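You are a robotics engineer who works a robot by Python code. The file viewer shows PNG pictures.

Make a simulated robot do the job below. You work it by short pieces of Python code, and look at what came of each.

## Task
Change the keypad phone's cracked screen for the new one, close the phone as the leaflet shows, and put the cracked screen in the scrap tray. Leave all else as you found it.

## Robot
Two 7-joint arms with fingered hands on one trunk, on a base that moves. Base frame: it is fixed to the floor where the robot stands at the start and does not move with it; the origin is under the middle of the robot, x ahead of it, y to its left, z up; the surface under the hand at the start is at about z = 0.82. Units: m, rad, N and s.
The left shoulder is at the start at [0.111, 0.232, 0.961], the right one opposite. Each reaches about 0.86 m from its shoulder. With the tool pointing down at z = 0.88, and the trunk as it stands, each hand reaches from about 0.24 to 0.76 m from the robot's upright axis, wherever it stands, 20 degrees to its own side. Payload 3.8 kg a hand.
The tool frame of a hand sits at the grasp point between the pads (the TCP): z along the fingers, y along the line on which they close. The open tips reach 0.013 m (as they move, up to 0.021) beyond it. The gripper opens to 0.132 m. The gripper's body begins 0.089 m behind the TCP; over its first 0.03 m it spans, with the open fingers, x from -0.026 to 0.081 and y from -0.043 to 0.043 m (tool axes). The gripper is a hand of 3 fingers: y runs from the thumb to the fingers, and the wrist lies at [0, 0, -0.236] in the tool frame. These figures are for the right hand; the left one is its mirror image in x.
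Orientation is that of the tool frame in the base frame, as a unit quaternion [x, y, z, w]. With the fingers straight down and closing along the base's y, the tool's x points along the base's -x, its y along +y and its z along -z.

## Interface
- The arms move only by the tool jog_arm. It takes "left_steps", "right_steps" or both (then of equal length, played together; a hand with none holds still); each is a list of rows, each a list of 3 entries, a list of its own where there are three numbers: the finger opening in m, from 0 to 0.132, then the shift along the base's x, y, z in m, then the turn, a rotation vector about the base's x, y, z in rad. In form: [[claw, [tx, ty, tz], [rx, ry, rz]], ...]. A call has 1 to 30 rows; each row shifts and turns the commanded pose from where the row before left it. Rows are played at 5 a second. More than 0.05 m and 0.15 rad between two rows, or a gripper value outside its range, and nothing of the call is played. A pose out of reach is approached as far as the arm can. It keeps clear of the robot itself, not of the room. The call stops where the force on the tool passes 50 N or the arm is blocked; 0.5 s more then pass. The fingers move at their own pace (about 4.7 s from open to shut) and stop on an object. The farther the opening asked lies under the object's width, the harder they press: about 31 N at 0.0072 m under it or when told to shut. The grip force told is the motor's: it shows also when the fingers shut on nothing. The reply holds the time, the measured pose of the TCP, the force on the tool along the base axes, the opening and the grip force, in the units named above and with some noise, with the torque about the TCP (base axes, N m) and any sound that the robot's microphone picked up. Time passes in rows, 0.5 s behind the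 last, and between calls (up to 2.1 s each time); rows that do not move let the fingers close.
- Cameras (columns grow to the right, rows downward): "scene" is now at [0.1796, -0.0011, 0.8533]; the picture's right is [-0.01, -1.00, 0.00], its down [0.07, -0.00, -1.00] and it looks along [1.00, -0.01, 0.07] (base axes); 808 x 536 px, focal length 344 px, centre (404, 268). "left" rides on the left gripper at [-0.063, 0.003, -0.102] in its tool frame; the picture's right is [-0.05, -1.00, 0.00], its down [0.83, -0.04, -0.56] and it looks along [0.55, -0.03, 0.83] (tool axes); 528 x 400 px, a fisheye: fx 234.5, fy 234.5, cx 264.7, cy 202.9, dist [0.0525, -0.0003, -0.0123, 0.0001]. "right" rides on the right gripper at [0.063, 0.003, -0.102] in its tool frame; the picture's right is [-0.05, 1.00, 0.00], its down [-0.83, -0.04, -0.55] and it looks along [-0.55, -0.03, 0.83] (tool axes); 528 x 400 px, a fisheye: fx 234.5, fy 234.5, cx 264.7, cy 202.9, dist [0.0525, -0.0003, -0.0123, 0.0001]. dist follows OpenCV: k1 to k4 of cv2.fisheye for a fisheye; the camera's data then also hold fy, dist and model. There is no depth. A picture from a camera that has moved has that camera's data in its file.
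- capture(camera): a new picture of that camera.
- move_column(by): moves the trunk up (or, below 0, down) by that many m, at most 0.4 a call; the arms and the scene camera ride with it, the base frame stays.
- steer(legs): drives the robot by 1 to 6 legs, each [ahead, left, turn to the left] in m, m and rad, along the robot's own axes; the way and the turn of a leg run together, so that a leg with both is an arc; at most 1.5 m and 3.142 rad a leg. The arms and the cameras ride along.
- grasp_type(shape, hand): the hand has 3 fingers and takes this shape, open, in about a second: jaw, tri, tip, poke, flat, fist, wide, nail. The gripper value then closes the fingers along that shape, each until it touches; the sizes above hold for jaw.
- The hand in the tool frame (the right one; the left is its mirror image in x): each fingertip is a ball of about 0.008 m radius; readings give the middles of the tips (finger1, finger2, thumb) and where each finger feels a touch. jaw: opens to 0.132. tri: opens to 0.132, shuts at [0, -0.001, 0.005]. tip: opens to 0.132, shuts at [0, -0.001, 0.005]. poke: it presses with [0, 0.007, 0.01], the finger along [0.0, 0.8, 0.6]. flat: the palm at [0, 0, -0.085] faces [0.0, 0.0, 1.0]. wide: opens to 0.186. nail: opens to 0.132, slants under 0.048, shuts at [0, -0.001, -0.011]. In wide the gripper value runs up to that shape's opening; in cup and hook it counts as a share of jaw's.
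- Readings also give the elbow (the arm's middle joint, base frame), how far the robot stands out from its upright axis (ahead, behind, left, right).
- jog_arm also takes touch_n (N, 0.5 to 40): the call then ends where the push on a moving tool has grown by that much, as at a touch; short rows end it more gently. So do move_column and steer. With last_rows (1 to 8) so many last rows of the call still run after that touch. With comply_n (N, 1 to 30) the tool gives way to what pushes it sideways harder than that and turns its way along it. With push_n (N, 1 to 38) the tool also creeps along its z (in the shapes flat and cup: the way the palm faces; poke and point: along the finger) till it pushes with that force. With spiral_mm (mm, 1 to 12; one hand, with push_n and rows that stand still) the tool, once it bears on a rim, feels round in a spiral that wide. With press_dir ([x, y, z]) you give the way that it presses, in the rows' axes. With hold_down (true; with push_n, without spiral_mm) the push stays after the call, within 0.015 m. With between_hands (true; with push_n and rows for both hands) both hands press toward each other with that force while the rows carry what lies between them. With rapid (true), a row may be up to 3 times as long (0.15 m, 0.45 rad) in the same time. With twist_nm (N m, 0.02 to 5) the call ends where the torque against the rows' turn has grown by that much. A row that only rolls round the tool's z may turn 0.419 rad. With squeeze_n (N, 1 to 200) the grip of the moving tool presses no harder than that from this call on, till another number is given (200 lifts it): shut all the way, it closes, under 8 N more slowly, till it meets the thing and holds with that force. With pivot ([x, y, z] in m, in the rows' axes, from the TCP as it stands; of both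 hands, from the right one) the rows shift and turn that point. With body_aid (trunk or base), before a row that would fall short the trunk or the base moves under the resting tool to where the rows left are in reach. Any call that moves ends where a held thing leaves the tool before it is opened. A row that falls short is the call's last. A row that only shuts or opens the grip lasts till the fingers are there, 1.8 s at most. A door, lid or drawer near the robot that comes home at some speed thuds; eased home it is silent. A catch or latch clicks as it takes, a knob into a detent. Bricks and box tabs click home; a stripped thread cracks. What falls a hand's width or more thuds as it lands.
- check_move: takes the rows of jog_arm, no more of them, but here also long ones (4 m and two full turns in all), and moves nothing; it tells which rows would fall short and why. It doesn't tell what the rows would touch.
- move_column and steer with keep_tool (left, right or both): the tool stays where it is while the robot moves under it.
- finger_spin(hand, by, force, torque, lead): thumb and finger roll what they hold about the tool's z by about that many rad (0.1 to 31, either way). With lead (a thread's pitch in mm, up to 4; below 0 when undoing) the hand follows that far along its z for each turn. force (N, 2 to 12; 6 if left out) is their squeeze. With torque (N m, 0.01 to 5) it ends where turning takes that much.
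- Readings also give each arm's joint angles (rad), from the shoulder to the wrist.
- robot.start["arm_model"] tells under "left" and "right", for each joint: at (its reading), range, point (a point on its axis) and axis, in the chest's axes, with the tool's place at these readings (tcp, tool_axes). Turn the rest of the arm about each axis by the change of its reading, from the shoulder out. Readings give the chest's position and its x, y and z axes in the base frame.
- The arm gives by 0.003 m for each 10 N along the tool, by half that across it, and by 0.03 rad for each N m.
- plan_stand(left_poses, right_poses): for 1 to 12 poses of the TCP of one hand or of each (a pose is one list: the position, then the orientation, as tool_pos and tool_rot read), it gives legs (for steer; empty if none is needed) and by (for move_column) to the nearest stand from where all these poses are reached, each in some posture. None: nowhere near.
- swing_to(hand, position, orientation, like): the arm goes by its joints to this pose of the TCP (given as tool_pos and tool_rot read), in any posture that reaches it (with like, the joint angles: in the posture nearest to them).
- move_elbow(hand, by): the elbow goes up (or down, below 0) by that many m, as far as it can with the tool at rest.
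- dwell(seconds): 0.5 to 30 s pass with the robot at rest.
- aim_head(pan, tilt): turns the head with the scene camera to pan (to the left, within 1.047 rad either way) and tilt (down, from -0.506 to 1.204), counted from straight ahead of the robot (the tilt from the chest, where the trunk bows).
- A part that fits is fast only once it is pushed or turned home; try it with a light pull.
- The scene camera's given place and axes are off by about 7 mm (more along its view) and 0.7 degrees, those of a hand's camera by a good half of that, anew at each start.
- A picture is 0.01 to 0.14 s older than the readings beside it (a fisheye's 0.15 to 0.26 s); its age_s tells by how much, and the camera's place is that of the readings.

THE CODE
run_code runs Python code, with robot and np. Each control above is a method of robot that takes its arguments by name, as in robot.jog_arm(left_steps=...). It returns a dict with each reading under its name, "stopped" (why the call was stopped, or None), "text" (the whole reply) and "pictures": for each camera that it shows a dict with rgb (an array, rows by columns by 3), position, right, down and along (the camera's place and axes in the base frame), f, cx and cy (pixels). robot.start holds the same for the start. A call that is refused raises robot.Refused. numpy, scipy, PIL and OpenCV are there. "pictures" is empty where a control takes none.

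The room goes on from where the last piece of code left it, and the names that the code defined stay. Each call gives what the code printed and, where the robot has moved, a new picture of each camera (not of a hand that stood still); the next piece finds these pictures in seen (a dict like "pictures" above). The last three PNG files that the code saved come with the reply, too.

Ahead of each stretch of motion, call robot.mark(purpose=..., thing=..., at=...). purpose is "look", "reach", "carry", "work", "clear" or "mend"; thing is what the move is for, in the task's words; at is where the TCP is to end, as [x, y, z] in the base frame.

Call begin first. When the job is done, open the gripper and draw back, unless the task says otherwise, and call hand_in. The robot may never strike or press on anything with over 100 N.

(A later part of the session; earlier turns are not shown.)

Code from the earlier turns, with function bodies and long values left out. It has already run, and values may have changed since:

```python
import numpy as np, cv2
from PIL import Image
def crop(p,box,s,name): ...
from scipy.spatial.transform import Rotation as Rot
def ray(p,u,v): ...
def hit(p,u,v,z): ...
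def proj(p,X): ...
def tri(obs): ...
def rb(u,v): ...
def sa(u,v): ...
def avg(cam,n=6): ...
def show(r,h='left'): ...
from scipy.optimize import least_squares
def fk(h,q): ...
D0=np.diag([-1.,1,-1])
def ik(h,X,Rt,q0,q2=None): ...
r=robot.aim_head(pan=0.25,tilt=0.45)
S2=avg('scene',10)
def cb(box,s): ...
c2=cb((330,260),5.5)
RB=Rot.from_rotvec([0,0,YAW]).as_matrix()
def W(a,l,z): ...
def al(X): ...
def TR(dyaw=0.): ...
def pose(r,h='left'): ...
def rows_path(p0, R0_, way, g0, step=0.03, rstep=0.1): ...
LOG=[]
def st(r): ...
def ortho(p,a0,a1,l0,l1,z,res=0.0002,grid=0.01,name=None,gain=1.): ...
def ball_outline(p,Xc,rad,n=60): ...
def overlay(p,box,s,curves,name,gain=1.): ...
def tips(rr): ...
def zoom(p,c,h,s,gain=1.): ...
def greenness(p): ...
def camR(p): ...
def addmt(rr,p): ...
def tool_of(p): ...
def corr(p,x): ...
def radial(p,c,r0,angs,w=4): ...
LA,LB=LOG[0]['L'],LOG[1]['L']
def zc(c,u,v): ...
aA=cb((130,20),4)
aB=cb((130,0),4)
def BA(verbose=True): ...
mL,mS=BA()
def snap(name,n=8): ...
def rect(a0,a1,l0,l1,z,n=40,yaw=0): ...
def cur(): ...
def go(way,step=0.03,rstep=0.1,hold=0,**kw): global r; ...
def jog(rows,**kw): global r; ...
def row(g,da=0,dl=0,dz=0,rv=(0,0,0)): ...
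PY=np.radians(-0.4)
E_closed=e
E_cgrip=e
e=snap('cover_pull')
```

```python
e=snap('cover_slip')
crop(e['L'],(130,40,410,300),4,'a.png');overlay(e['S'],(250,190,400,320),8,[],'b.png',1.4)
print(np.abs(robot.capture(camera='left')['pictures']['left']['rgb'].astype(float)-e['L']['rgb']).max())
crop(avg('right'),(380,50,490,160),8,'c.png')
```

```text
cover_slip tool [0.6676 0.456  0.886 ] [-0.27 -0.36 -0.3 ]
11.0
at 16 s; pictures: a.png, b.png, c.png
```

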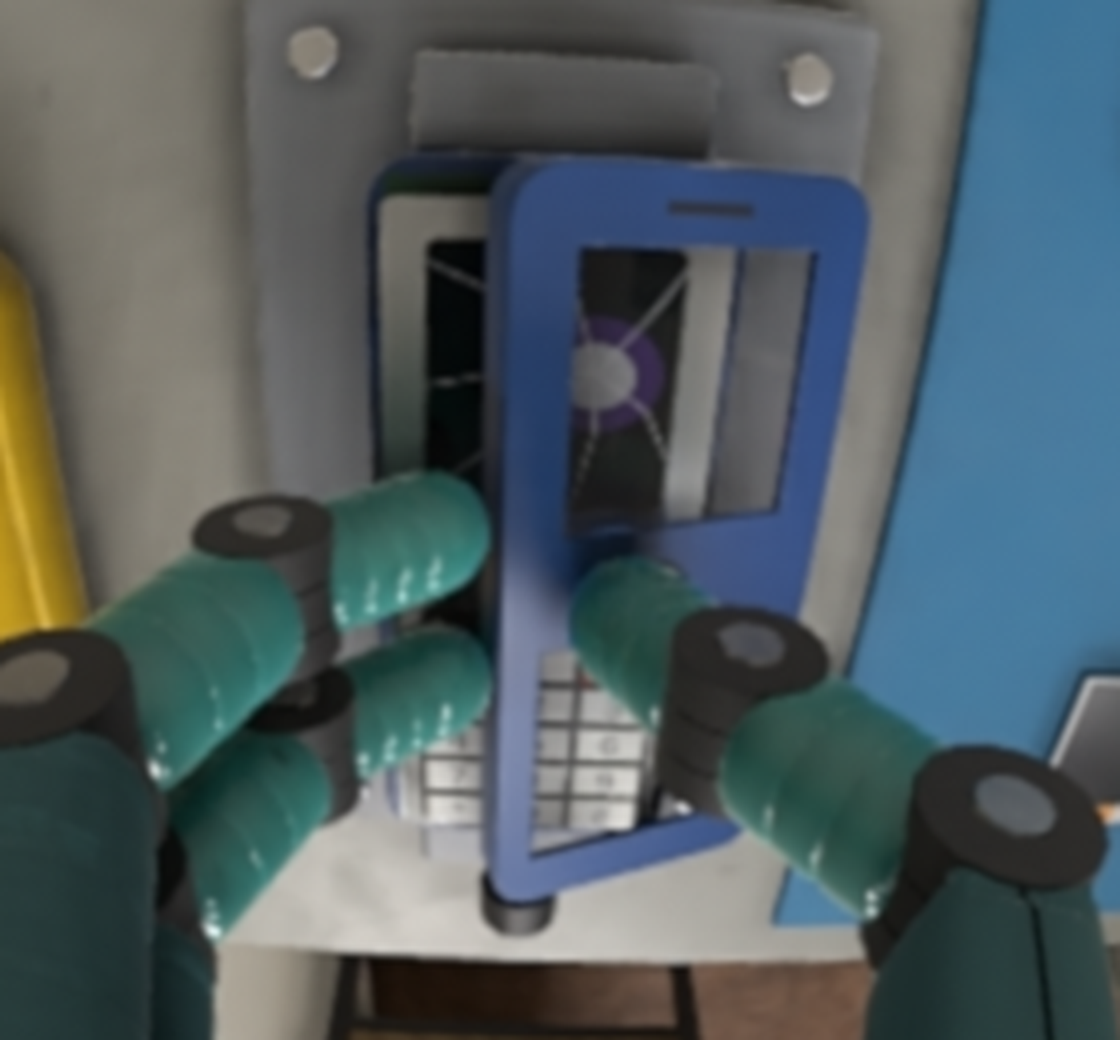

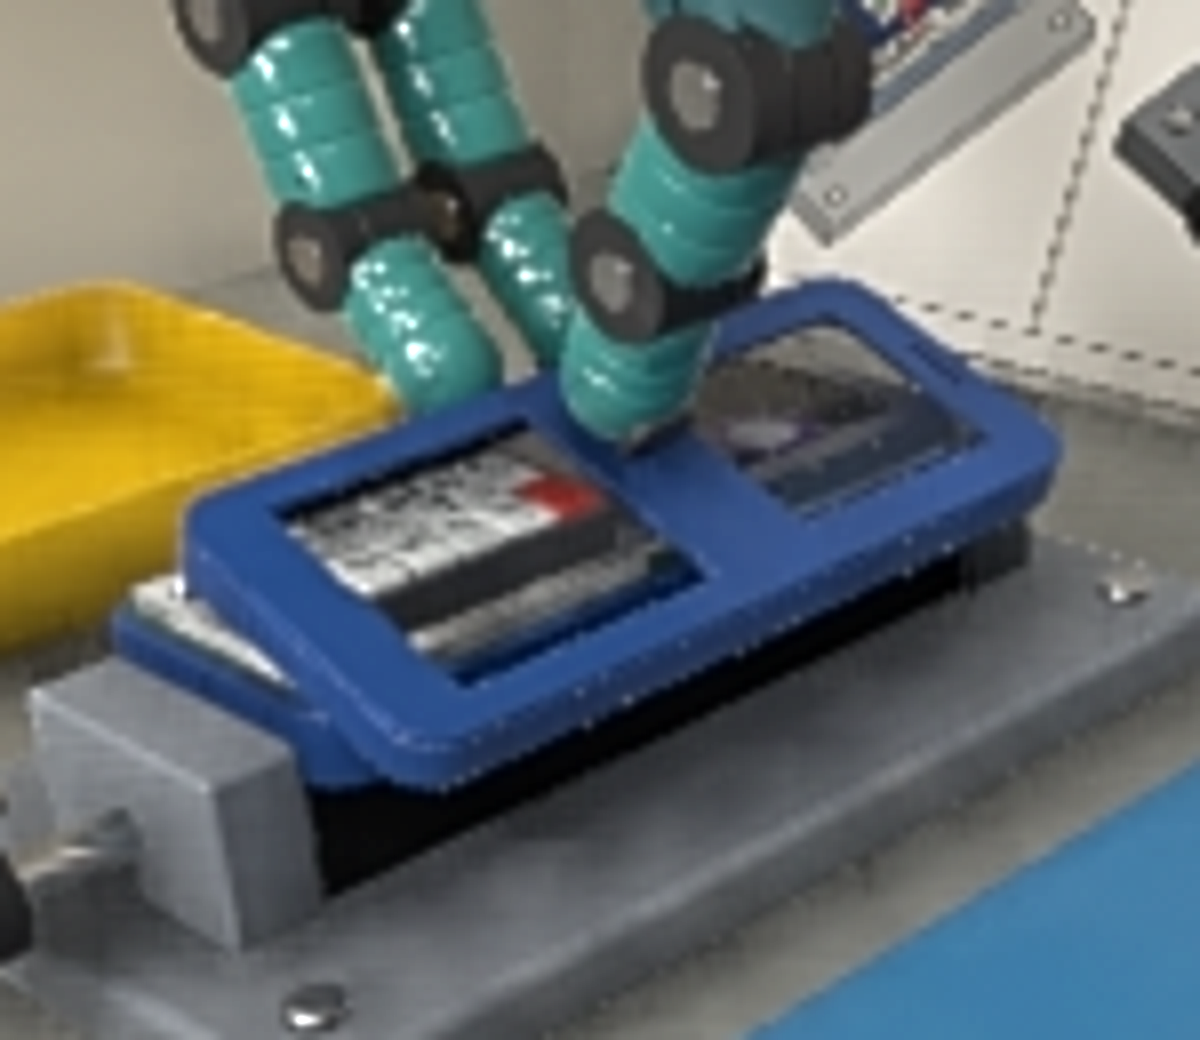

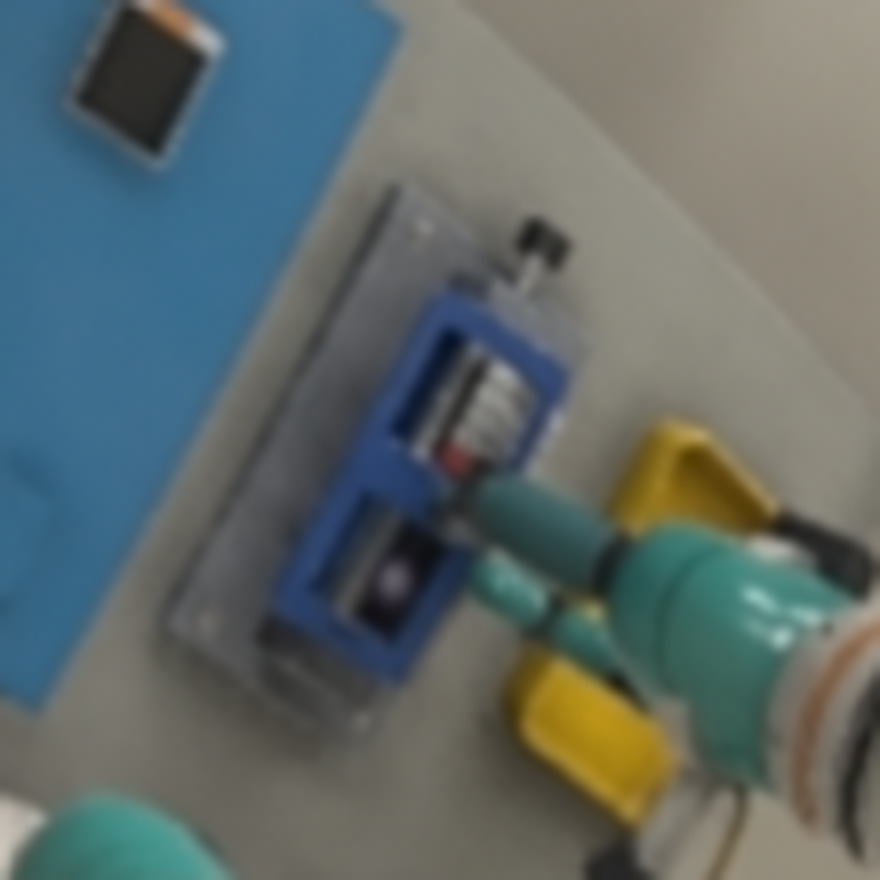

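```python
aL=cb((130,40),4);aS=cb((250,190),8)
CM={'sFL':(.0476,.0168,0),'sFR':(.0476,-.0168,0),'sNR':(.0103,-.0168,0),'sNL':(.0103,.0168,0),'kFL':(-.0074,.019,0),'kFR':(-.0074,-.019,0),'kNL':(-.0478,.019,0),'kNR':(-.0478,-.019,0),'slot':(.0528,0,0)}
def fitpose(obs,model,x0):
    def f(x):
        Rm=Rot.from_rotvec(x[3:]).as_matrix()
        return np.concatenate([proj(p,RB@(x[:3]+Rm@np.array(model[n])))-uv for p,n,uv in obs])
    s=least_squares(f,x0,loss='soft_l1');print(s.x[:3],np.degrees(s.x[3:]),s.fun.round(1));return s.x
obs=[(e['L'],n,aL(*uv)) for n,uv in [('sFL',(580,247)),('sFR',(820,250)),('sNR',(779,513)),('kFL',(540,655)),('kNL',(527,860)),('slot',(711,209))]]+[(e['S'],n,aS(*uv)) for n,uv in [('kNL',(268,515)),('kFL',(528,415)),('kFR',(712,577)),('kNR',(460,688)),('sFL',(828,314)),('sFR',(992,436)),('sNR',(808,519))]]
xc=fitpose(obs,CM,[.665,.44,.875,.4,0,0])
Rc_=Rot.from_rotvec(xc[3:]).as_matrix()
for v in [(0,.0252,0),(0,.0252,-.0095),(0,-.0252,0),(0,-.0252,-.0095)]: print(v,xc[:3]+Rc_@v)
# tips now, by triangulation
print(al(tri([(e['L'],*aL(630,612)),(e['S'],*aS(622,380))])[0]),al(tri([(e['L'],*aL(440,678)),(e['S'],*aS(448,368))])[0]))
print(al(tips(r)))
```

```text
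[0.6667 0.4372 0.8717] [20.1414 -0.1723 -0.2835] [ 0.1  1.  -0.8  1.7 -1.  -0.2  0.  -0.6  0.4 -1.4  0.1  0.4  0.4 -0.8  0.4 -0.1  0.7 -0.7  0.4 -0.5  1.1 -0.   0.4  0.  -0.3 -0. ]
(0, 0.0252, 0) [0.6668 0.4609 0.8804]
(0, 0.0252, -0.0095) [0.6669 0.4641 0.8715]
(0, -0.0252, 0) [0.6666 0.4135 0.8631]
(0, -0.0252, -0.0095) [0.6666 0.4168 0.8541]
[0.6682 0.4444 0.8828] [0.6572 0.469  0.8822]
[[0.6798 0.4671 0.8831]
 [0.6549 0.4678 0.8818]
 [0.6679 0.4436 0.8848]]
at 16 s; pictures: none, as the robot has not moved
```

```python
nC=Rc_[:,2];gC=xc[:3]+Rc_@np.array([.006,0.0005,0.0])
RC_t=RB@Rc_@D0
robot.mark(purpose='mend',thing='front cover: grip it anew after it slipped',at=W(*gC).tolist())
p0,Rn=cur()
rows=[row(.066,dz=.003)]*3+rows_path(p0+[0,0,.009],Rn,[(W(*(gC+nC*.014)),RC_t,.066)],None,.01,.045)+[row(.066)]
jog(rows)
e=snap('cover_regrip_pre')
def box3(x,hw,hl,zs):
    Rm=Rot.from_rotvec(x[3:]).as_matrix();return [((al(rect(-hl,hl,-hw,hw,z)))@Rm.T+x[:3])@RB.T for z in zs]
overlay(e['L'],(130,30,410,290),4,[proj(e['L'],c) for c in box3(xc,.0252,.0582,[0])],'a.png')
overlay(e['S'],(250,190,400,320),8,[proj(e['S'],c) for c in box3(xc,.0252,.0582,[0,-.0095])],'b.png',1.4)
```

```text
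t 18.3 stop: None | pos [0.6733 0.4319 0.8855] rot deg [20.1  -0.08 -0.24] F [-0.4 -0.   0.6] T [-0.01 -0.01 -0.01] gap 0.0655 gf 0.1 elbow [0.444 0.53  1.189]
    left_fingertips: [[-0.0117, 0.0413, 0.005], [0.013, 0.0409, 0.0047], [0.0004, -0.0422, 0.0037]]
    left joints allow a turn about the tool's z of: [2.269, -3.84]
    exact [0.6731 0.4303 0.8862] [20.35 -0.14 -0.33]
cover_regrip_pre tool [0.6731 0.4303 0.8862] [20.35 -0.14 -0.33]
at 18 s; pictures: scene, left, a.png, b.png
```

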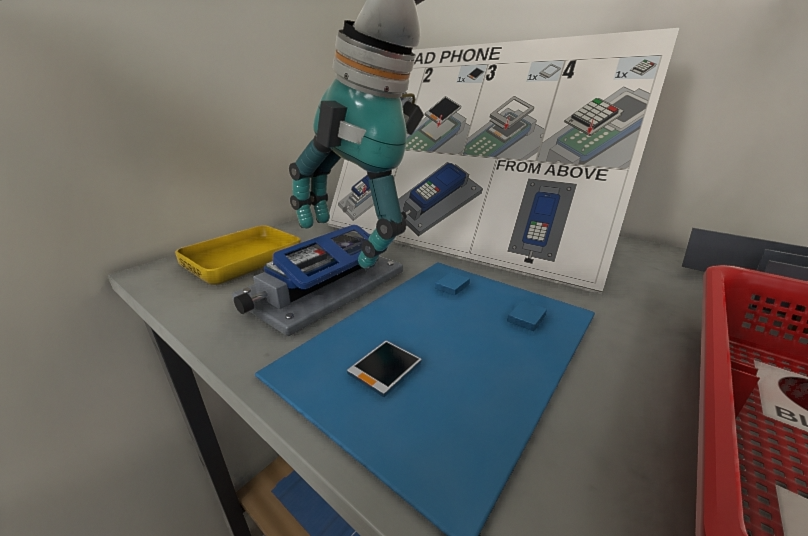

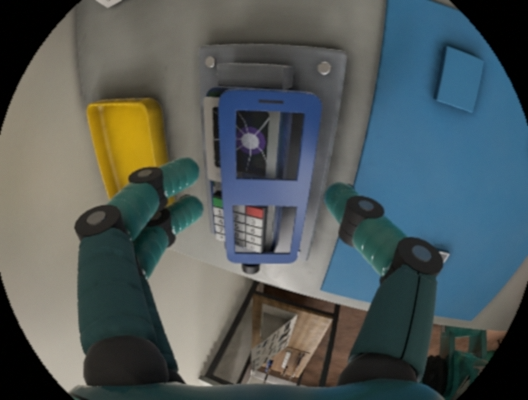

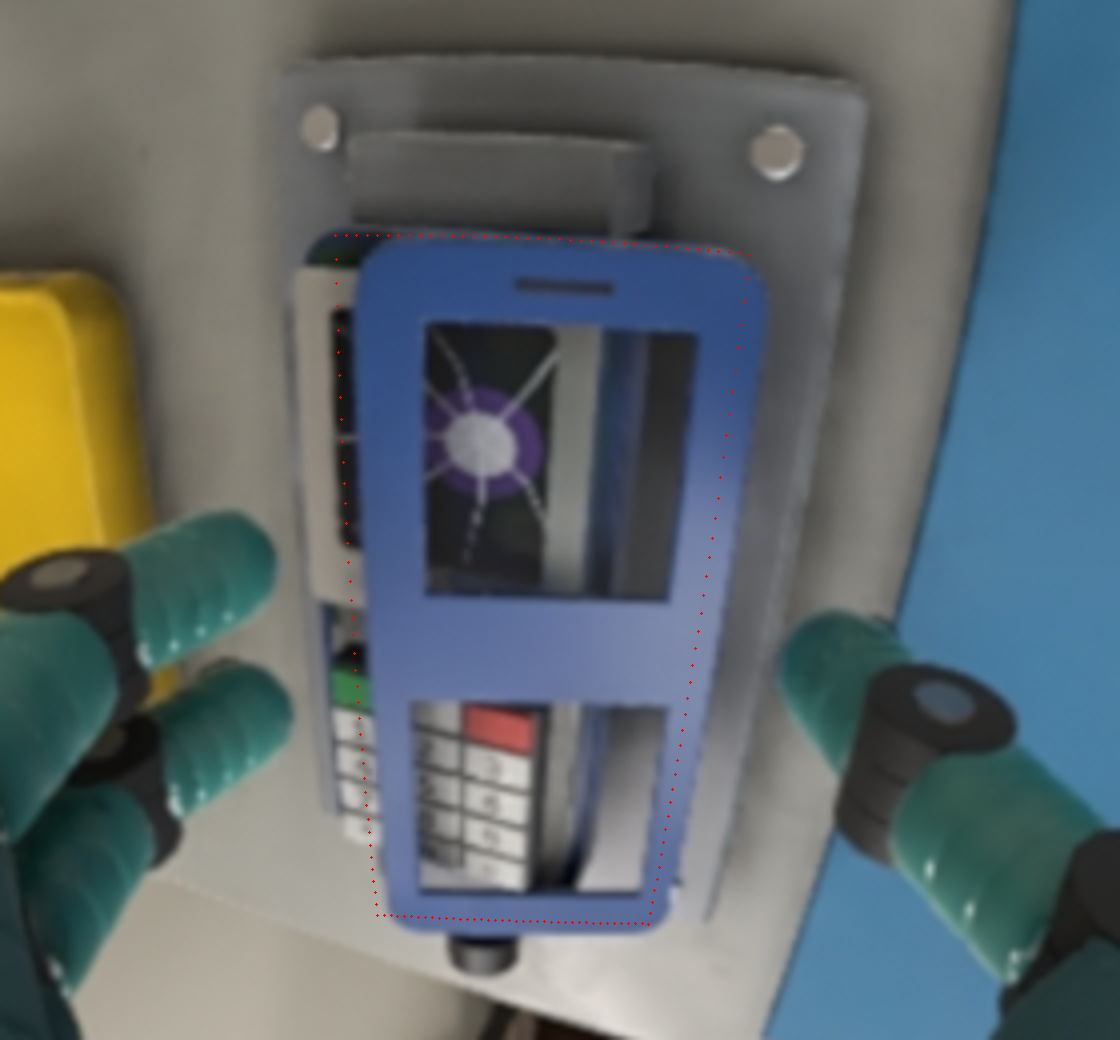

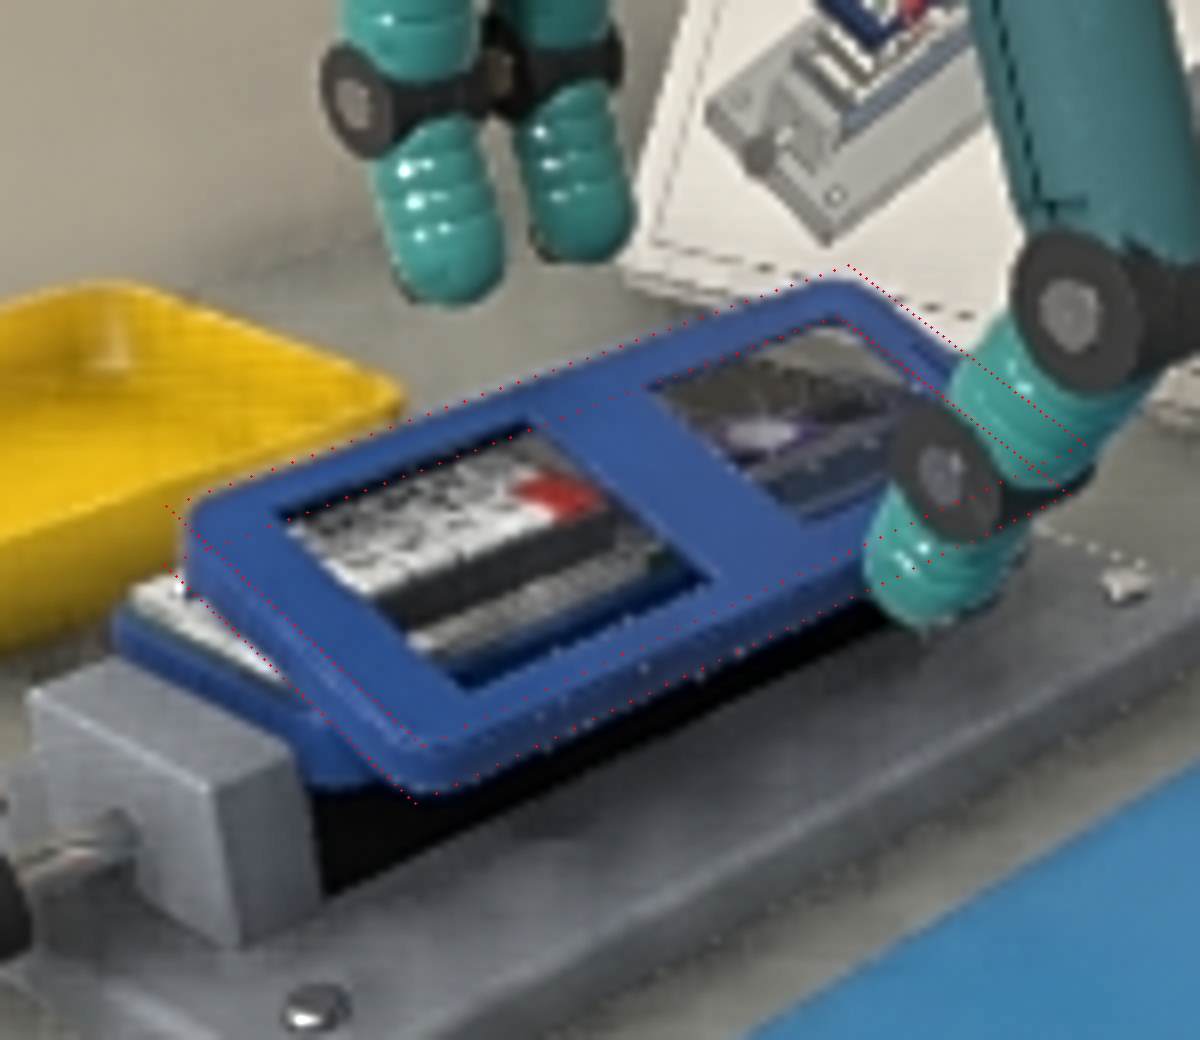

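```python
e2=snap('cover_regrip_pre2')
print(np.abs(e2['L']['rgb'].astype(float)-e['L']['rgb']).max())
ims=[]
for x in LOG[2:]:
    if x['name'] in('cover_pull','cover_regrip_pre'): continue
    print(x['name'],al(x['t']),al(x['r']['left_tool_pos'])-al(x['t']))
    ortho(x['L'],.675,.755,.40,.51,.834,res=.00025,name='t.png');a=np.array(Image.open('t.png'))
    ortho(x['L'],.675,.755,.42,.49,.8655,res=.00025,name='t.png');b=np.array(Image.open('t.png'))
    ims.append(np.hstack([a,b]))
ims.append(ims[0]*0)
import os;os.remove('t.png')
Image.fromarray(np.hstack([np.vstack(ims[:3]),np.vstack(ims[3:6])])).save('a.png')
```

```text
cover_regrip_pre2 tool [0.6731 0.4303 0.8862] [20.35 -0.14 -0.33]
3.0
cover_z.915b [0.6607 0.4546 0.9145] [ 0.0005  0.0003 -0.0002]
cover_pre [0.6636 0.4545 0.872 ] [-0.0006  0.0008  0.0003]
cover_grip [0.6655 0.4573 0.8722] [-0.0008 -0.0017 -0.0001]
cover_slip [0.6676 0.456  0.886 ] [ 0.0002 -0.001  -0.    ]
cover_regrip_pre2 [0.6731 0.4303 0.8862] [ 0.0003  0.0015 -0.0007]
at 18 s; pictures: a.png
```

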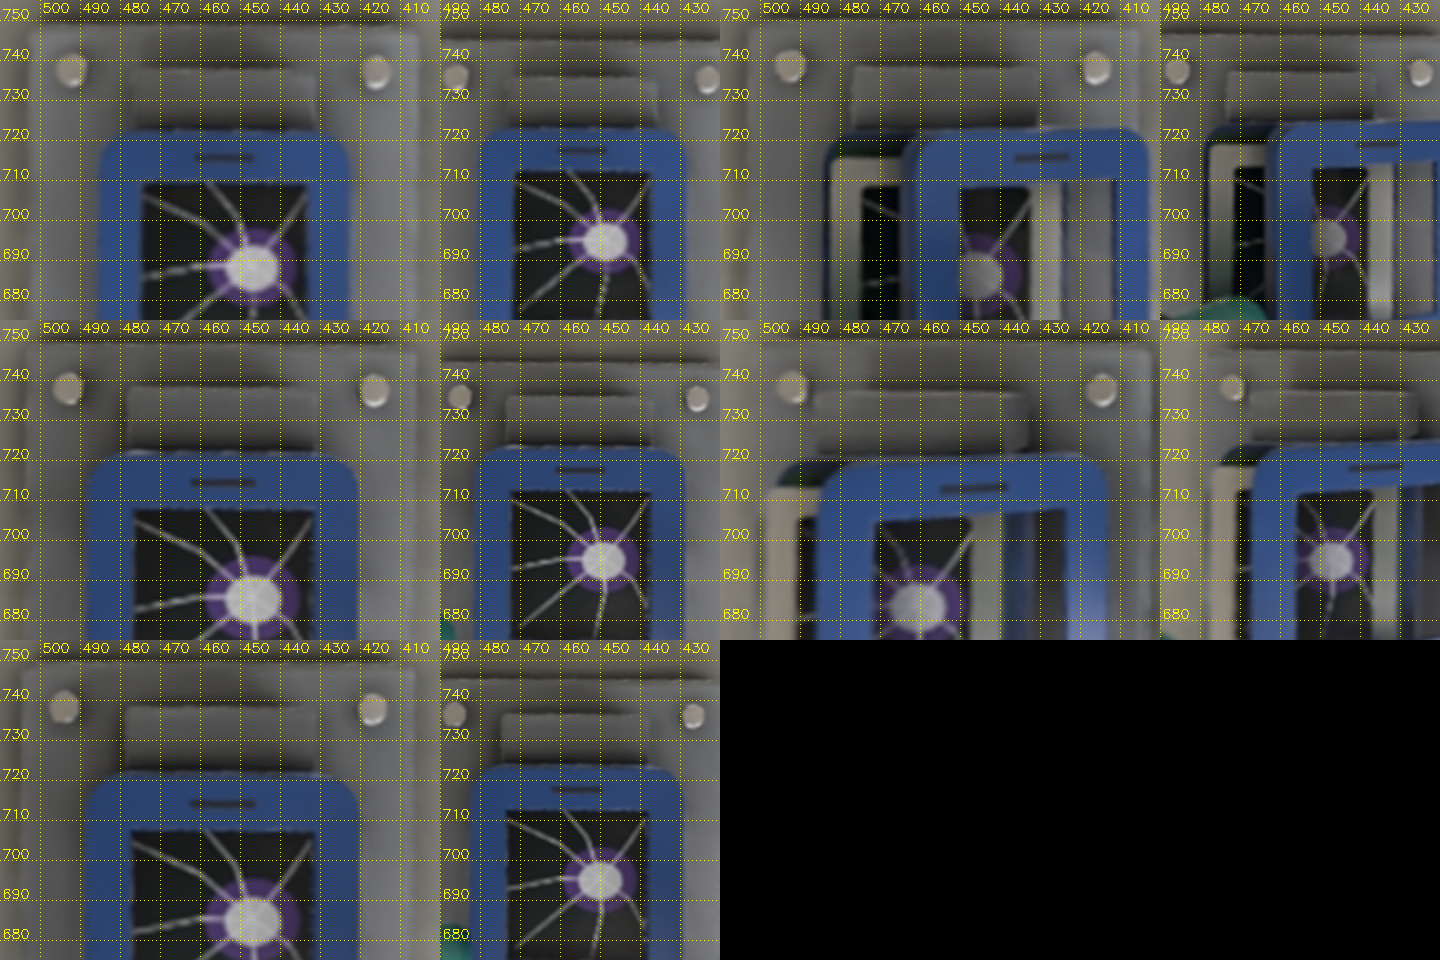

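```python
aL3=cb((130,30),4)
o2=[(e2['L'],n,aL3(*uv)) for n,uv in [('sFL',(426,321)),('sFR',(699,333)),('sNR',(671,603)),('sNL',(424,598)),('kFL',(410,702)),('kFR',(668,706)),('kNR',(646,897)),('kNL',(418,895)),('slot',(564,286))]]
o1=[(E_closed['L'],n,aL(*uv)) for n,uv in [('sFL',(391,231)),('sFR',(706,244)),('sNR',(668,550)),('sNL',(397,540)),('kFL',(385,658)),('kFR',(667,667)),('slot',(550,190))]]
def mk(m): return {'sFL':(m[0],m[1],0),'sFR':(m[0],-m[1],0),'sNR':(m[2],-m[1],0),'sNL':(m[2],m[1],0),'kFL':(m[3],m[4],0),'kFR':(m[3],-m[4],0),'kNL':(m[5],m[4],0),'kNR':(m[5],-m[4],0),'slot':(m[6],0,0)}
def f(x):
    M=mk(x[:7]);res=[]
    def rs(obs,t,rv): return [proj(p,RB@(t+Rot.from_rotvec(rv).apply(M[n])))-uv for p,n,uv in obs]
    res+=rs(o1,np.array([.6652,x[7],.870]),[0,0,x[8]])
    res+=rs(o2,x[9:12],x[12:15]);res+=rs(obs[:6],x[9:12]+x[15:18],x[12:15]);res+=rs(obs[6:],x[9:12]+x[18:21],x[12:15])
    return np.r_[np.concatenate(res),x[15:21]/.004]
s=least_squares(f,np.r_[.0476,.0168,.0103,-.0074,.019,-.0478,.0528,.4556,0,xc,np.zeros(6)]);print(s.x[:9],s.x[9:12],np.degrees(s.x[12:15]),s.x[15:],s.fun.round(1))
CM=mk(s.x[:7]);xc2=s.x[9:15]
fitpose(o2,CM,xc2)
```

```text
[ 0.048   0.0169  0.0102 -0.0075  0.0193 -0.048   0.0528  0.4554 -0.0054] [0.6669 0.4334 0.8738] [20.6518 -0.021  -0.026 ] [ 0.0003  0.0037 -0.0009 -0.0012  0.0032 -0.0018] [ 0.1 -0.2 -0.5  0.2  0.   0.  -0.1 -0.  -0.3 -0.2  0.6 -0.   0.2  0.1 -1.1  0.1  0.4  0.1 -0.5  0.2  0.2 -0.5  0.5 -0.3  0.7  0.6 -1.1  0.2  0.9
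 -0.5 -0.   0.1 -0.1 -0.2 -0.2  0.3 -0.3 -0.1 -0.1  0.3  0.6 -0.   0.2 -0.2 -0.4 -0.7 -0.3 -0.1  0.5 -0.1  0.1  0.2  0.8 -0.1  0.3  0.3 -0.6  0.4
  0.1  0.9 -0.2 -0.3  0.8 -0.5]
[0.6669 0.4335 0.8736] [22.0438  0.4847 -0.1347] [-0.8  0.   0.3 -0.  -0.7 -0.2  0.2 -0.4  0.4  0.1  0.5  0.2 -1.4  0.   0.5  0.2  0.3  0. ]
at 18 s; pictures: none, as the robot has not moved
```

```python
Rc_=Rot.from_rotvec(np.radians([20.8,0,-0.1])).as_matrix();RC_t=RB@Rc_@D0
gC=xc2[:3]+Rc_@np.array([.006,0.0003,-0.0007])
go([(W(*gC),RC_t,.061)],step=.004,hold=1,touch_n=4)
e=snap('cover_regrip_at')
overlay(e['L'],(130,30,410,290),4,[proj(e['L'],c) for c in box3(xc2,.0252,.0582,[0])],'a.png')
overlay(e['S'],(250,190,400,320),8,[ball_outline(e['S'],e['t']+e['R']@x,rr) for x,rr in zip(np.array(r['left_fingertips']),(.0072,.0072,.008))],'b.png',1.4)
```

```text
t 19.6 stop: None | pos [0.6704 0.4354 0.8736] rot deg [20.7  -0.01  0.2 ] F [ 0.1 -0.   0.3] T [ 0.01 -0.01  0.  ] gap 0.0604 gf 0.0 elbow [0.449 0.532 1.184]
    left_fingertips: [[-0.0113, 0.0381, 0.0047], [0.0116, 0.0399, 0.0047], [-0.0003, -0.0385, 0.0041]]
    left joints allow a turn about the tool's z of: [2.269, -3.84]
    exact [0.6721 0.4357 0.8731] [20.67 -0.03  0.16]
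cover_regrip_at tool [0.6721 0.4357 0.8731] [20.67 -0.03  0.16]
at 20 s; pictures: scene, left, a.png, b.png
```

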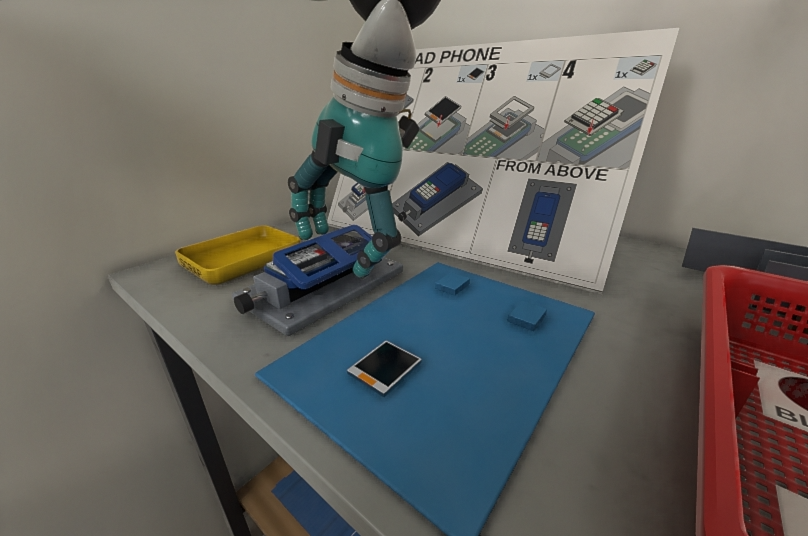

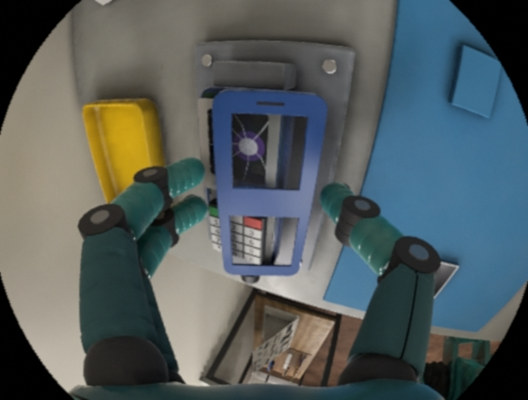

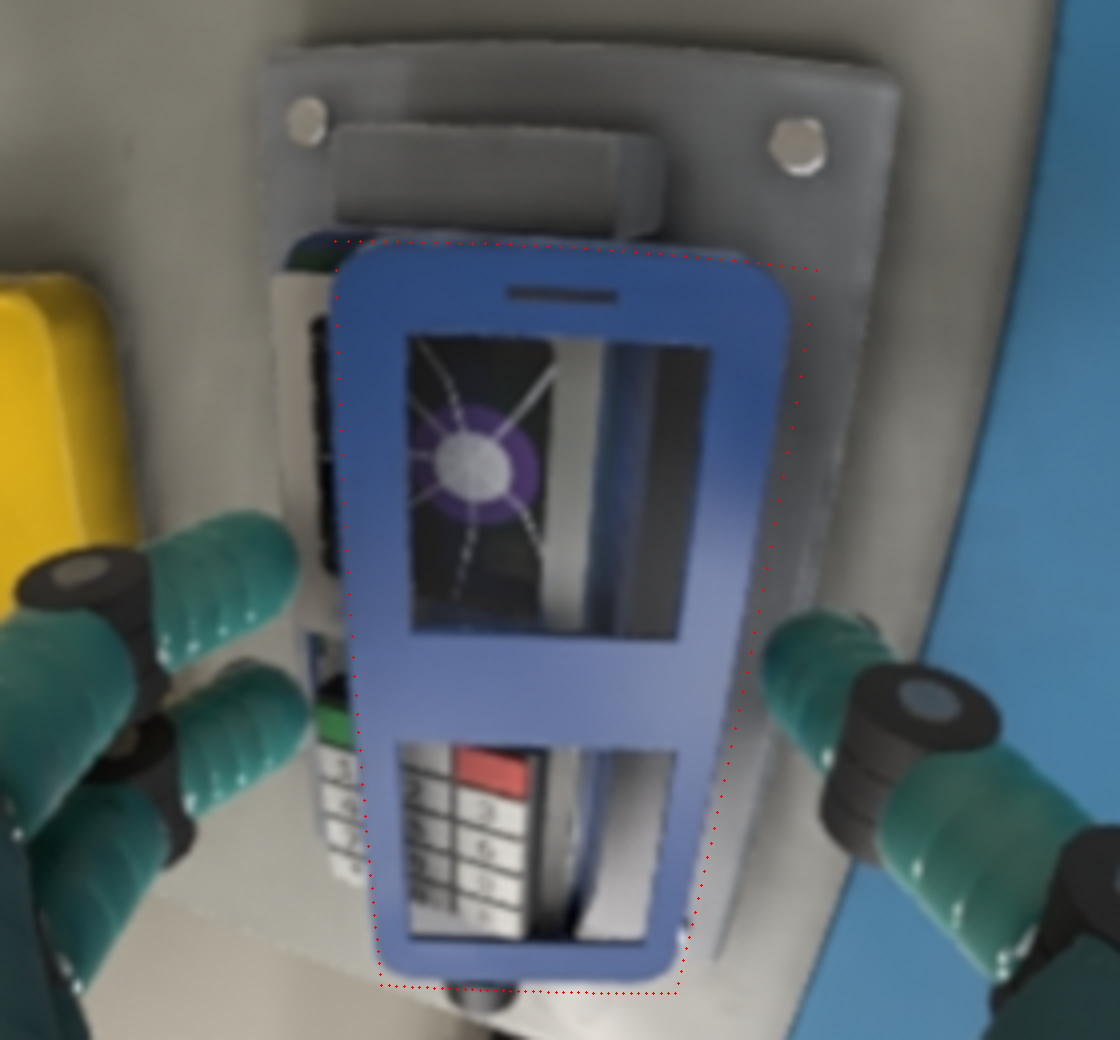

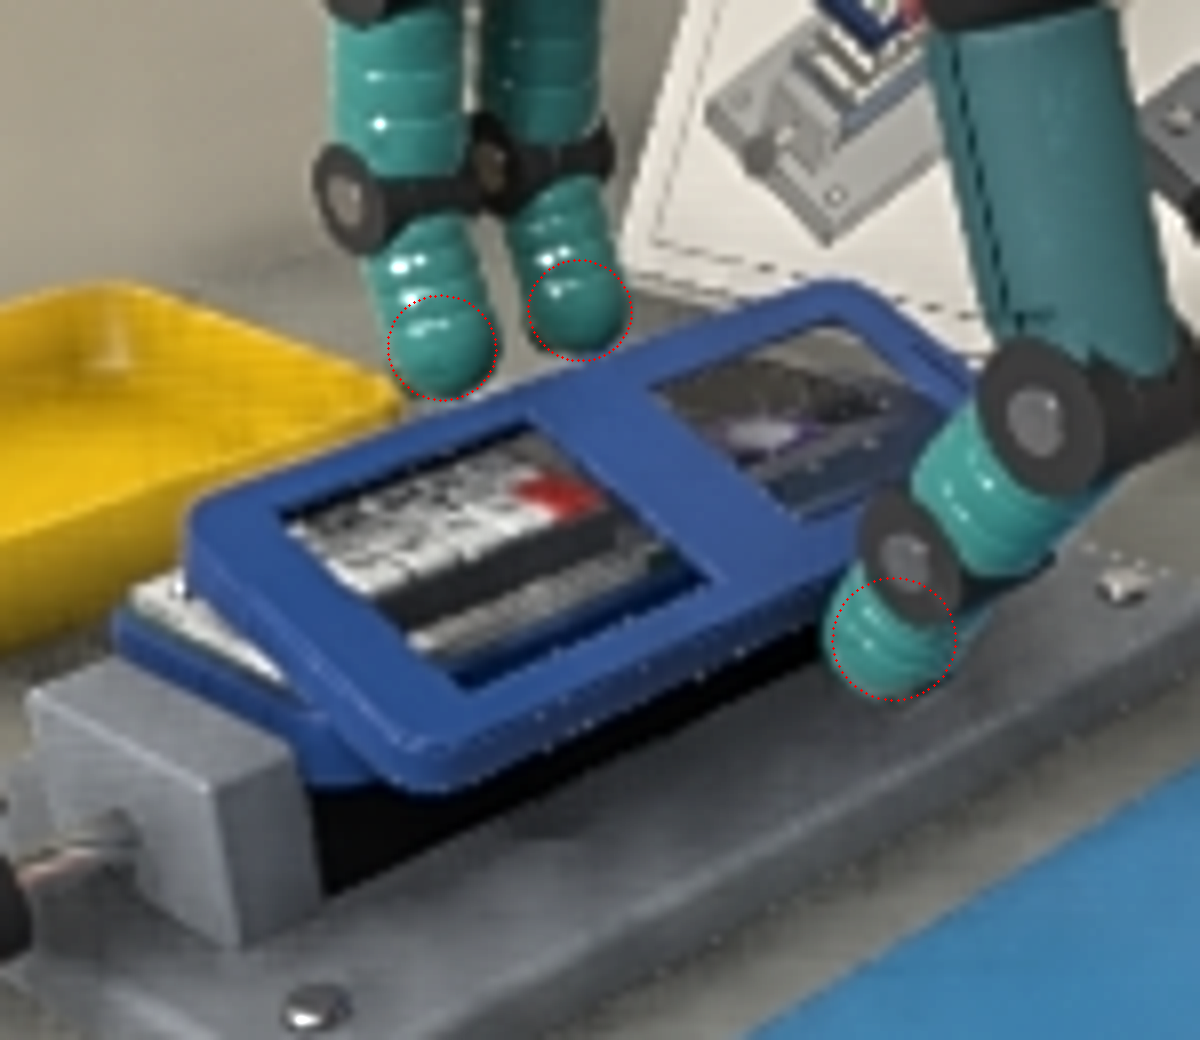

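```python
o3=[(e['L'],n,aL3(*uv)) for n,uv in [('sFL',(408,332)),('sFR',(713,346)),('sNR',(678,641)),('sNL',(410,634)),('kFL',(394,741)),('kFR',(675,750)),('kNR',(648,946)),('kNL',(406,941)),('slot',(562,295))]]
def relhand(e,x):
    # part pose in an upright hand frame (a,l,z like the bench when the hand is square)
    H=e['R']@D0;return (RB@x[:3]-e['t'])@H,np.degrees(Rot.from_matrix(H.T@RB@Rot.from_rotvec(x[3:]).as_matrix()).as_rotvec())
x3=fitpose(o3,CM,xc2);print(relhand(e,x3))
og=[(E_cgrip['L'],n,aL(*uv)) for n,uv in [('sFL',(409,246)),('sFR',(722,261)),('sNR',(685,563)),('sNL',(413,552)),('kFL',(399,672)),('kFR',(681,680)),('slot',(569,207))]]
xg=fitpose(og,CM,[.665,.455,.87,0,0,0]);print(relhand(E_cgrip,xg))
```

```text
[0.667  0.4353 0.872 ] [21.2426  0.5837  0.2303] [-0.6  0.   0.1  0.2 -0.6 -0.2  0.1 -0.6  0.7  0.5  0.3  0.2 -1.4  0.   0.6  0.1  0.3 -0.3]
(array([-0.0052, -0.0007, -0.0009]), array([ 0.5716,  0.6121, -0.0427]))
[0.6655 0.4562 0.8709] [ 0.2089  0.3591 -0.2057] [ 0.2 -0.2 -0.2  0.  -0.5  0.2 -0.1  0.5 -0.1 -0.3  0.6 -0.2  0.1 -0.1]
(array([-0.    , -0.0011, -0.0013]), array([ 0.4148,  0.6436, -0.0292]))
at 20 s; pictures: none, as the robot has not moved
```

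```python
d=Rc_@np.array([0,-.0003,-.0018])
jog([row(.058,*d),row(.054)]+[row(.044)]*3,squeeze_n=8)
e=snap('cover_regrip')
overlay(e['L'],(130,30,410,290),4,[],'a.png')
overlay(e['S'],(250,190,400,320),8,[],'b.png',1.4)
```

```text
t 21.2 stop: None | pos [0.67   0.4375 0.8724] rot deg [20.7  -0.01  0.2 ] F [-0.5  1.2  0.8] T [0.02 0.   0.02] gap 0.0474 gf 7.8 elbow [0.446 0.535 1.178]
    left_mean force: [0.2, 0.15, 0.14]
    left_fingertips: [[-0.012, 0.0321, 0.005], [0.0124, 0.0328, 0.0058], [0.0, -0.0312, 0.0035]]
    left_touch: [[-0.0108, 0.0261, 0.0053], [0.0131, 0.0287, 0.0081], [0.0001, -0.0253, 0.0043]]
    left joints allow a turn about the tool's z of: [2.269, -3.84]
    exact [0.6708 0.4369 0.8707] [20.65  0.04  0.2 ]
cover_regrip tool [0.6708 0.4369 0.8707] [20.65  0.04  0.2 ]
at 21 s; pictures: scene, left, a.png, b.png
```

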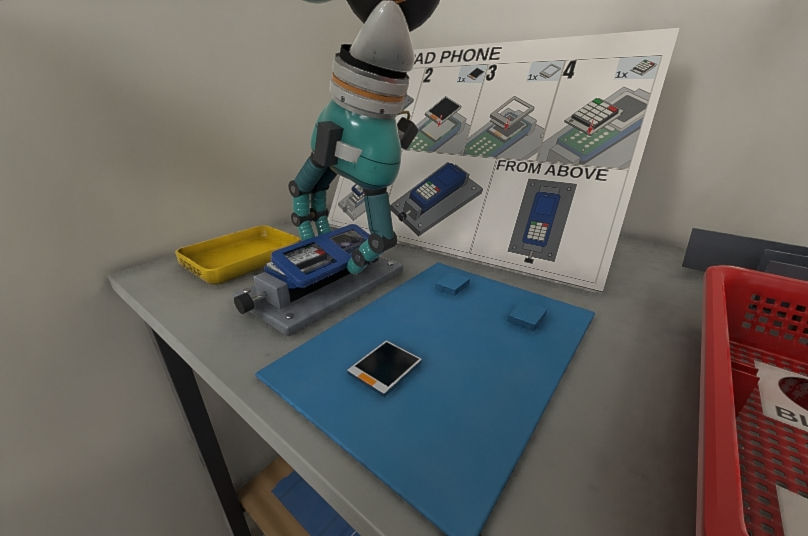

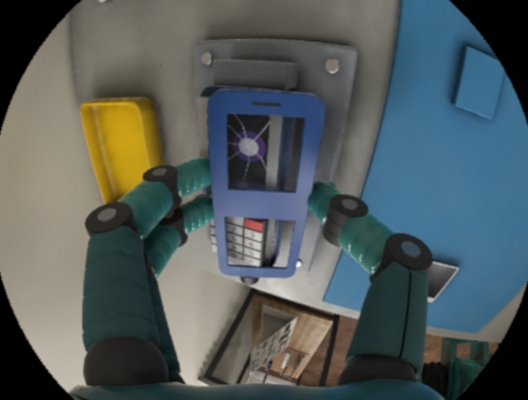

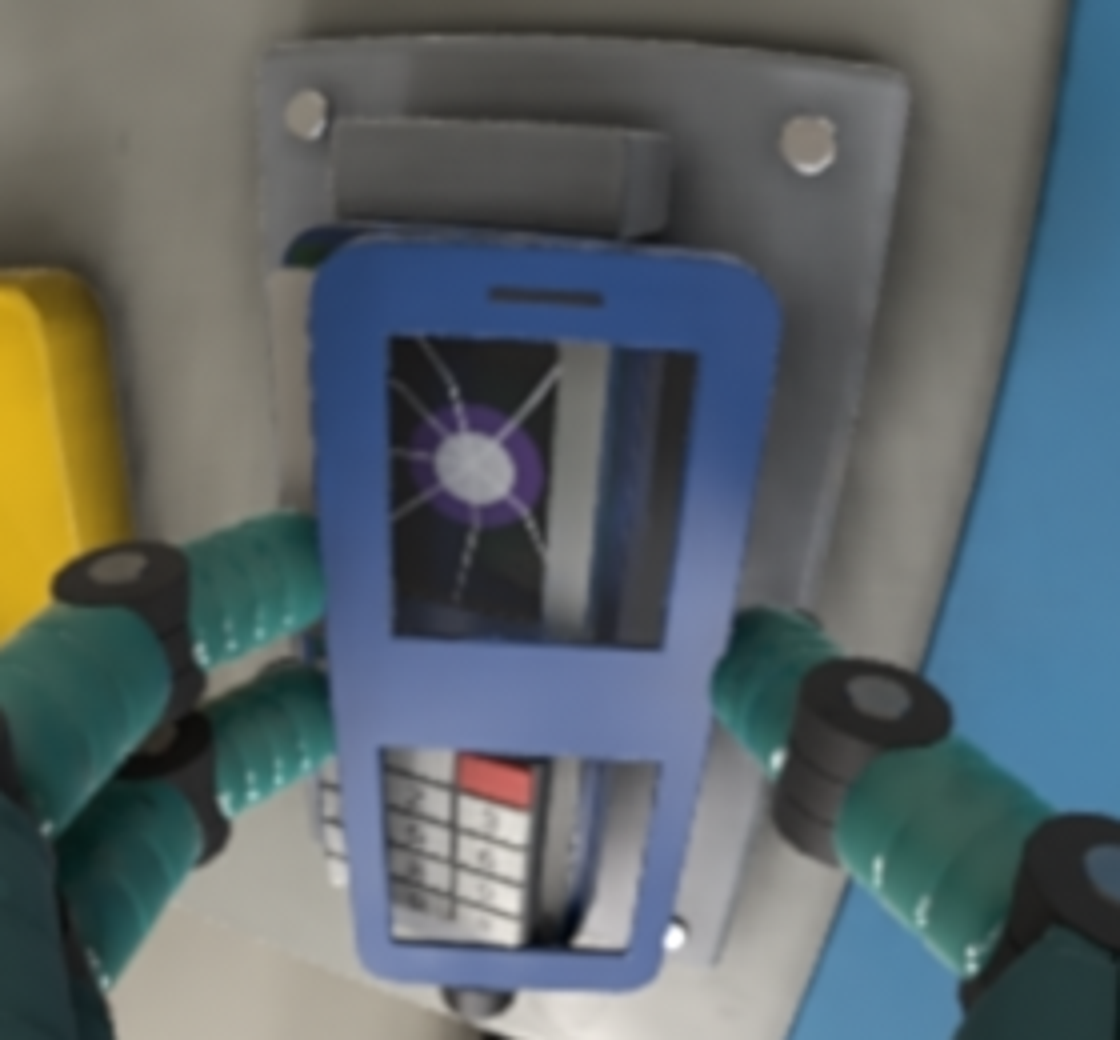

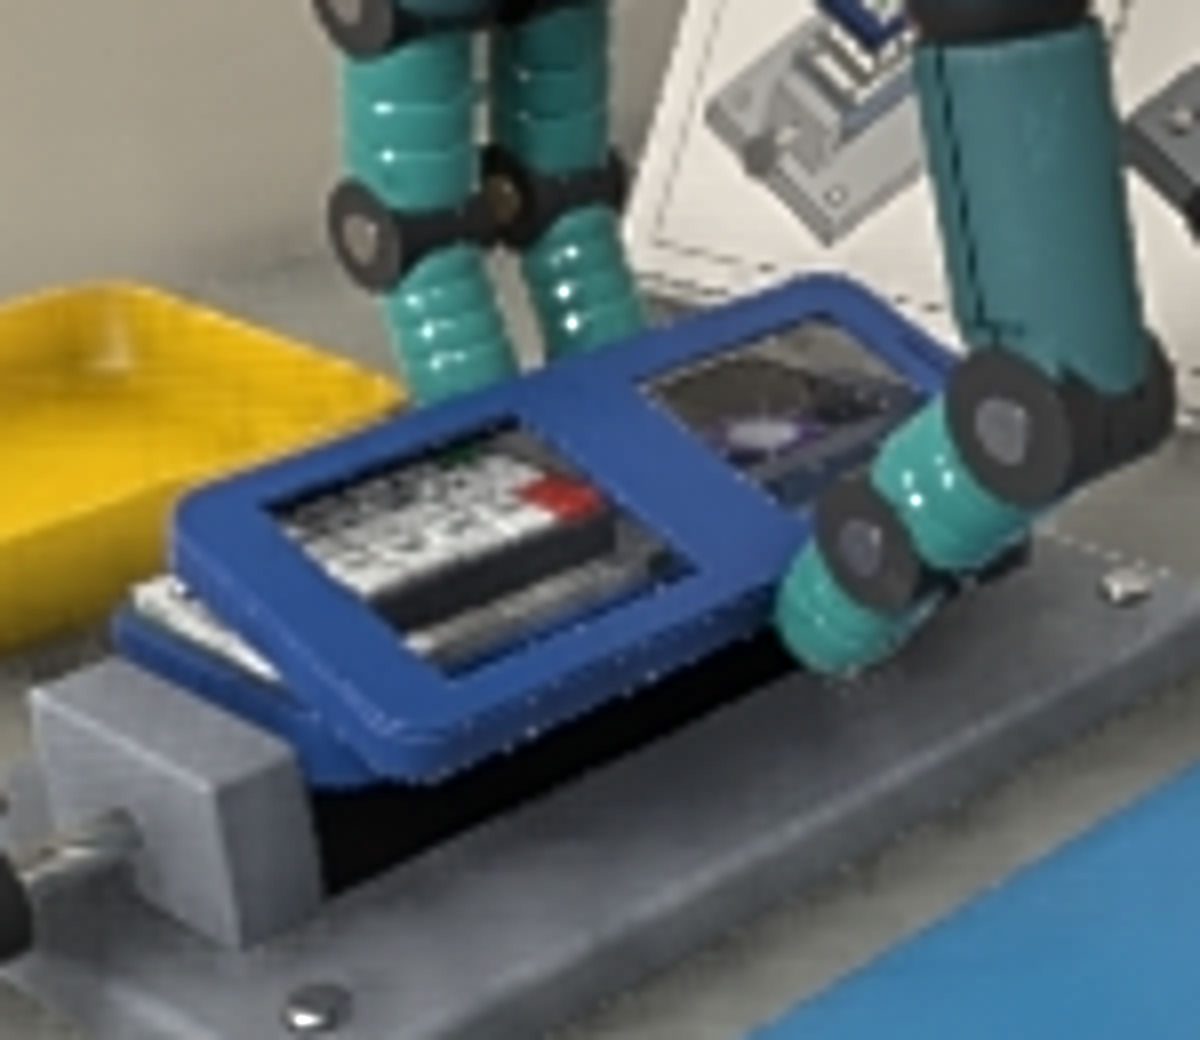

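```python
S2c=corr(S2,mS);LAc=corr(LA,mL);LBc=corr(LB,mL)
for n,o in [('p2NL',[(LBc,*aB(1090,289)),(S2c,*c2(580,130))]),('p2NR',[(LBc,*aB(1189,322)),(S2c,*c2(686,167))]),('p2FR',[(LBc,*aB(1213,171)),(S2c,*c2(769,103))]),
 ('p1NL',[(LAc,*aA(1192,287)),(S2c,*c2(978,308))]),('p1NR',[(LAc,*aA(1252,312)),(S2c,*c2(1125,360))]),('p1FR',[(LAc,*aA(1275,205)),(S2c,*c2(1192,272))])]:
    X,er=tri(o);print(n,al(X),er)
robot.mark(purpose='carry',thing='front cover to the mat',at=W(.695,.247,.838).tolist())
t,Rn=cur();t=al(t)
Rx=lambda d:RB@Rot.from_rotvec([np.radians(d),0,0]).as_matrix()@RB.T
go([(W(*(t+[0,-.002,.008])),Rn,.044),(W(*(t+[0,-.008,.028])),Rx(17)@TR(PY),.044),(W(.68,.39,.91),Rx(10)@TR(PY),.044),(W(.693,.27,.885),TR(PY),.044),(W(.695,.247,.86),TR(PY),.044)],step=.018,hold=1)
e=snap('cover_over_mat')
overlay(e['L'],(130,10,410,290),4,[],'a.png')
overlay(e['S'],(410,250,600,400),6,[],'b.png',1.4)
overlay(e['S'],(250,210,390,310),9,[],'c.png',1.4)
```

```text
p2NL [0.7326 0.347  0.8322] [array([-0.1,  0.1]), array([ 0.1, -0.1])]
p2NR [0.7314 0.3216 0.8331] [array([-0.1,  0.1]), array([ 0.1, -0. ])]
p2FR [0.7649 0.3218 0.8331] [array([ 0.1, -0. ]), array([-0.,  0.])]
p1NL [0.7224 0.2571 0.8325] [array([-0.6,  0.2]), array([ 0.8, -0.4])]
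p1NR [0.7204 0.2313 0.8341] [array([-0.5,  0.1]), array([ 0.7, -0.3])]
p1FR [0.7566 0.2315 0.833 ] [array([-0.9,  0.2]), array([ 1.1, -0.6])]
t 24.6 stop: None | pos [0.694  0.2476 0.8601] rot deg [-0.22 -0.07 -0.76] F [ 0.2  0.3 -0.1] T [-0.03  0.   -0.02] gap 0.0471 gf 7.5 elbow [0.501 0.472 1.148]
    left_fingertips: [[-0.012, 0.0321, 0.005], [0.0118, 0.0321, 0.0048], [-0.0001, -0.0323, 0.0047]]
    left_touch: [[-0.0109, 0.0259, 0.0048], [0.0121, 0.0253, 0.0051], [-0.0003, -0.025, 0.0039]]
    left joints allow a turn about the tool's z of: [2.269, -3.84]
    exact [0.6948 0.2486 0.8585] [-0.14 -0.26 -0.84]
cover_over_mat tool [0.6948 0.2486 0.8585] [-0.14 -0.26 -0.84]
at 25 s; pictures: scene, left, a.png, b.png, c.png
```

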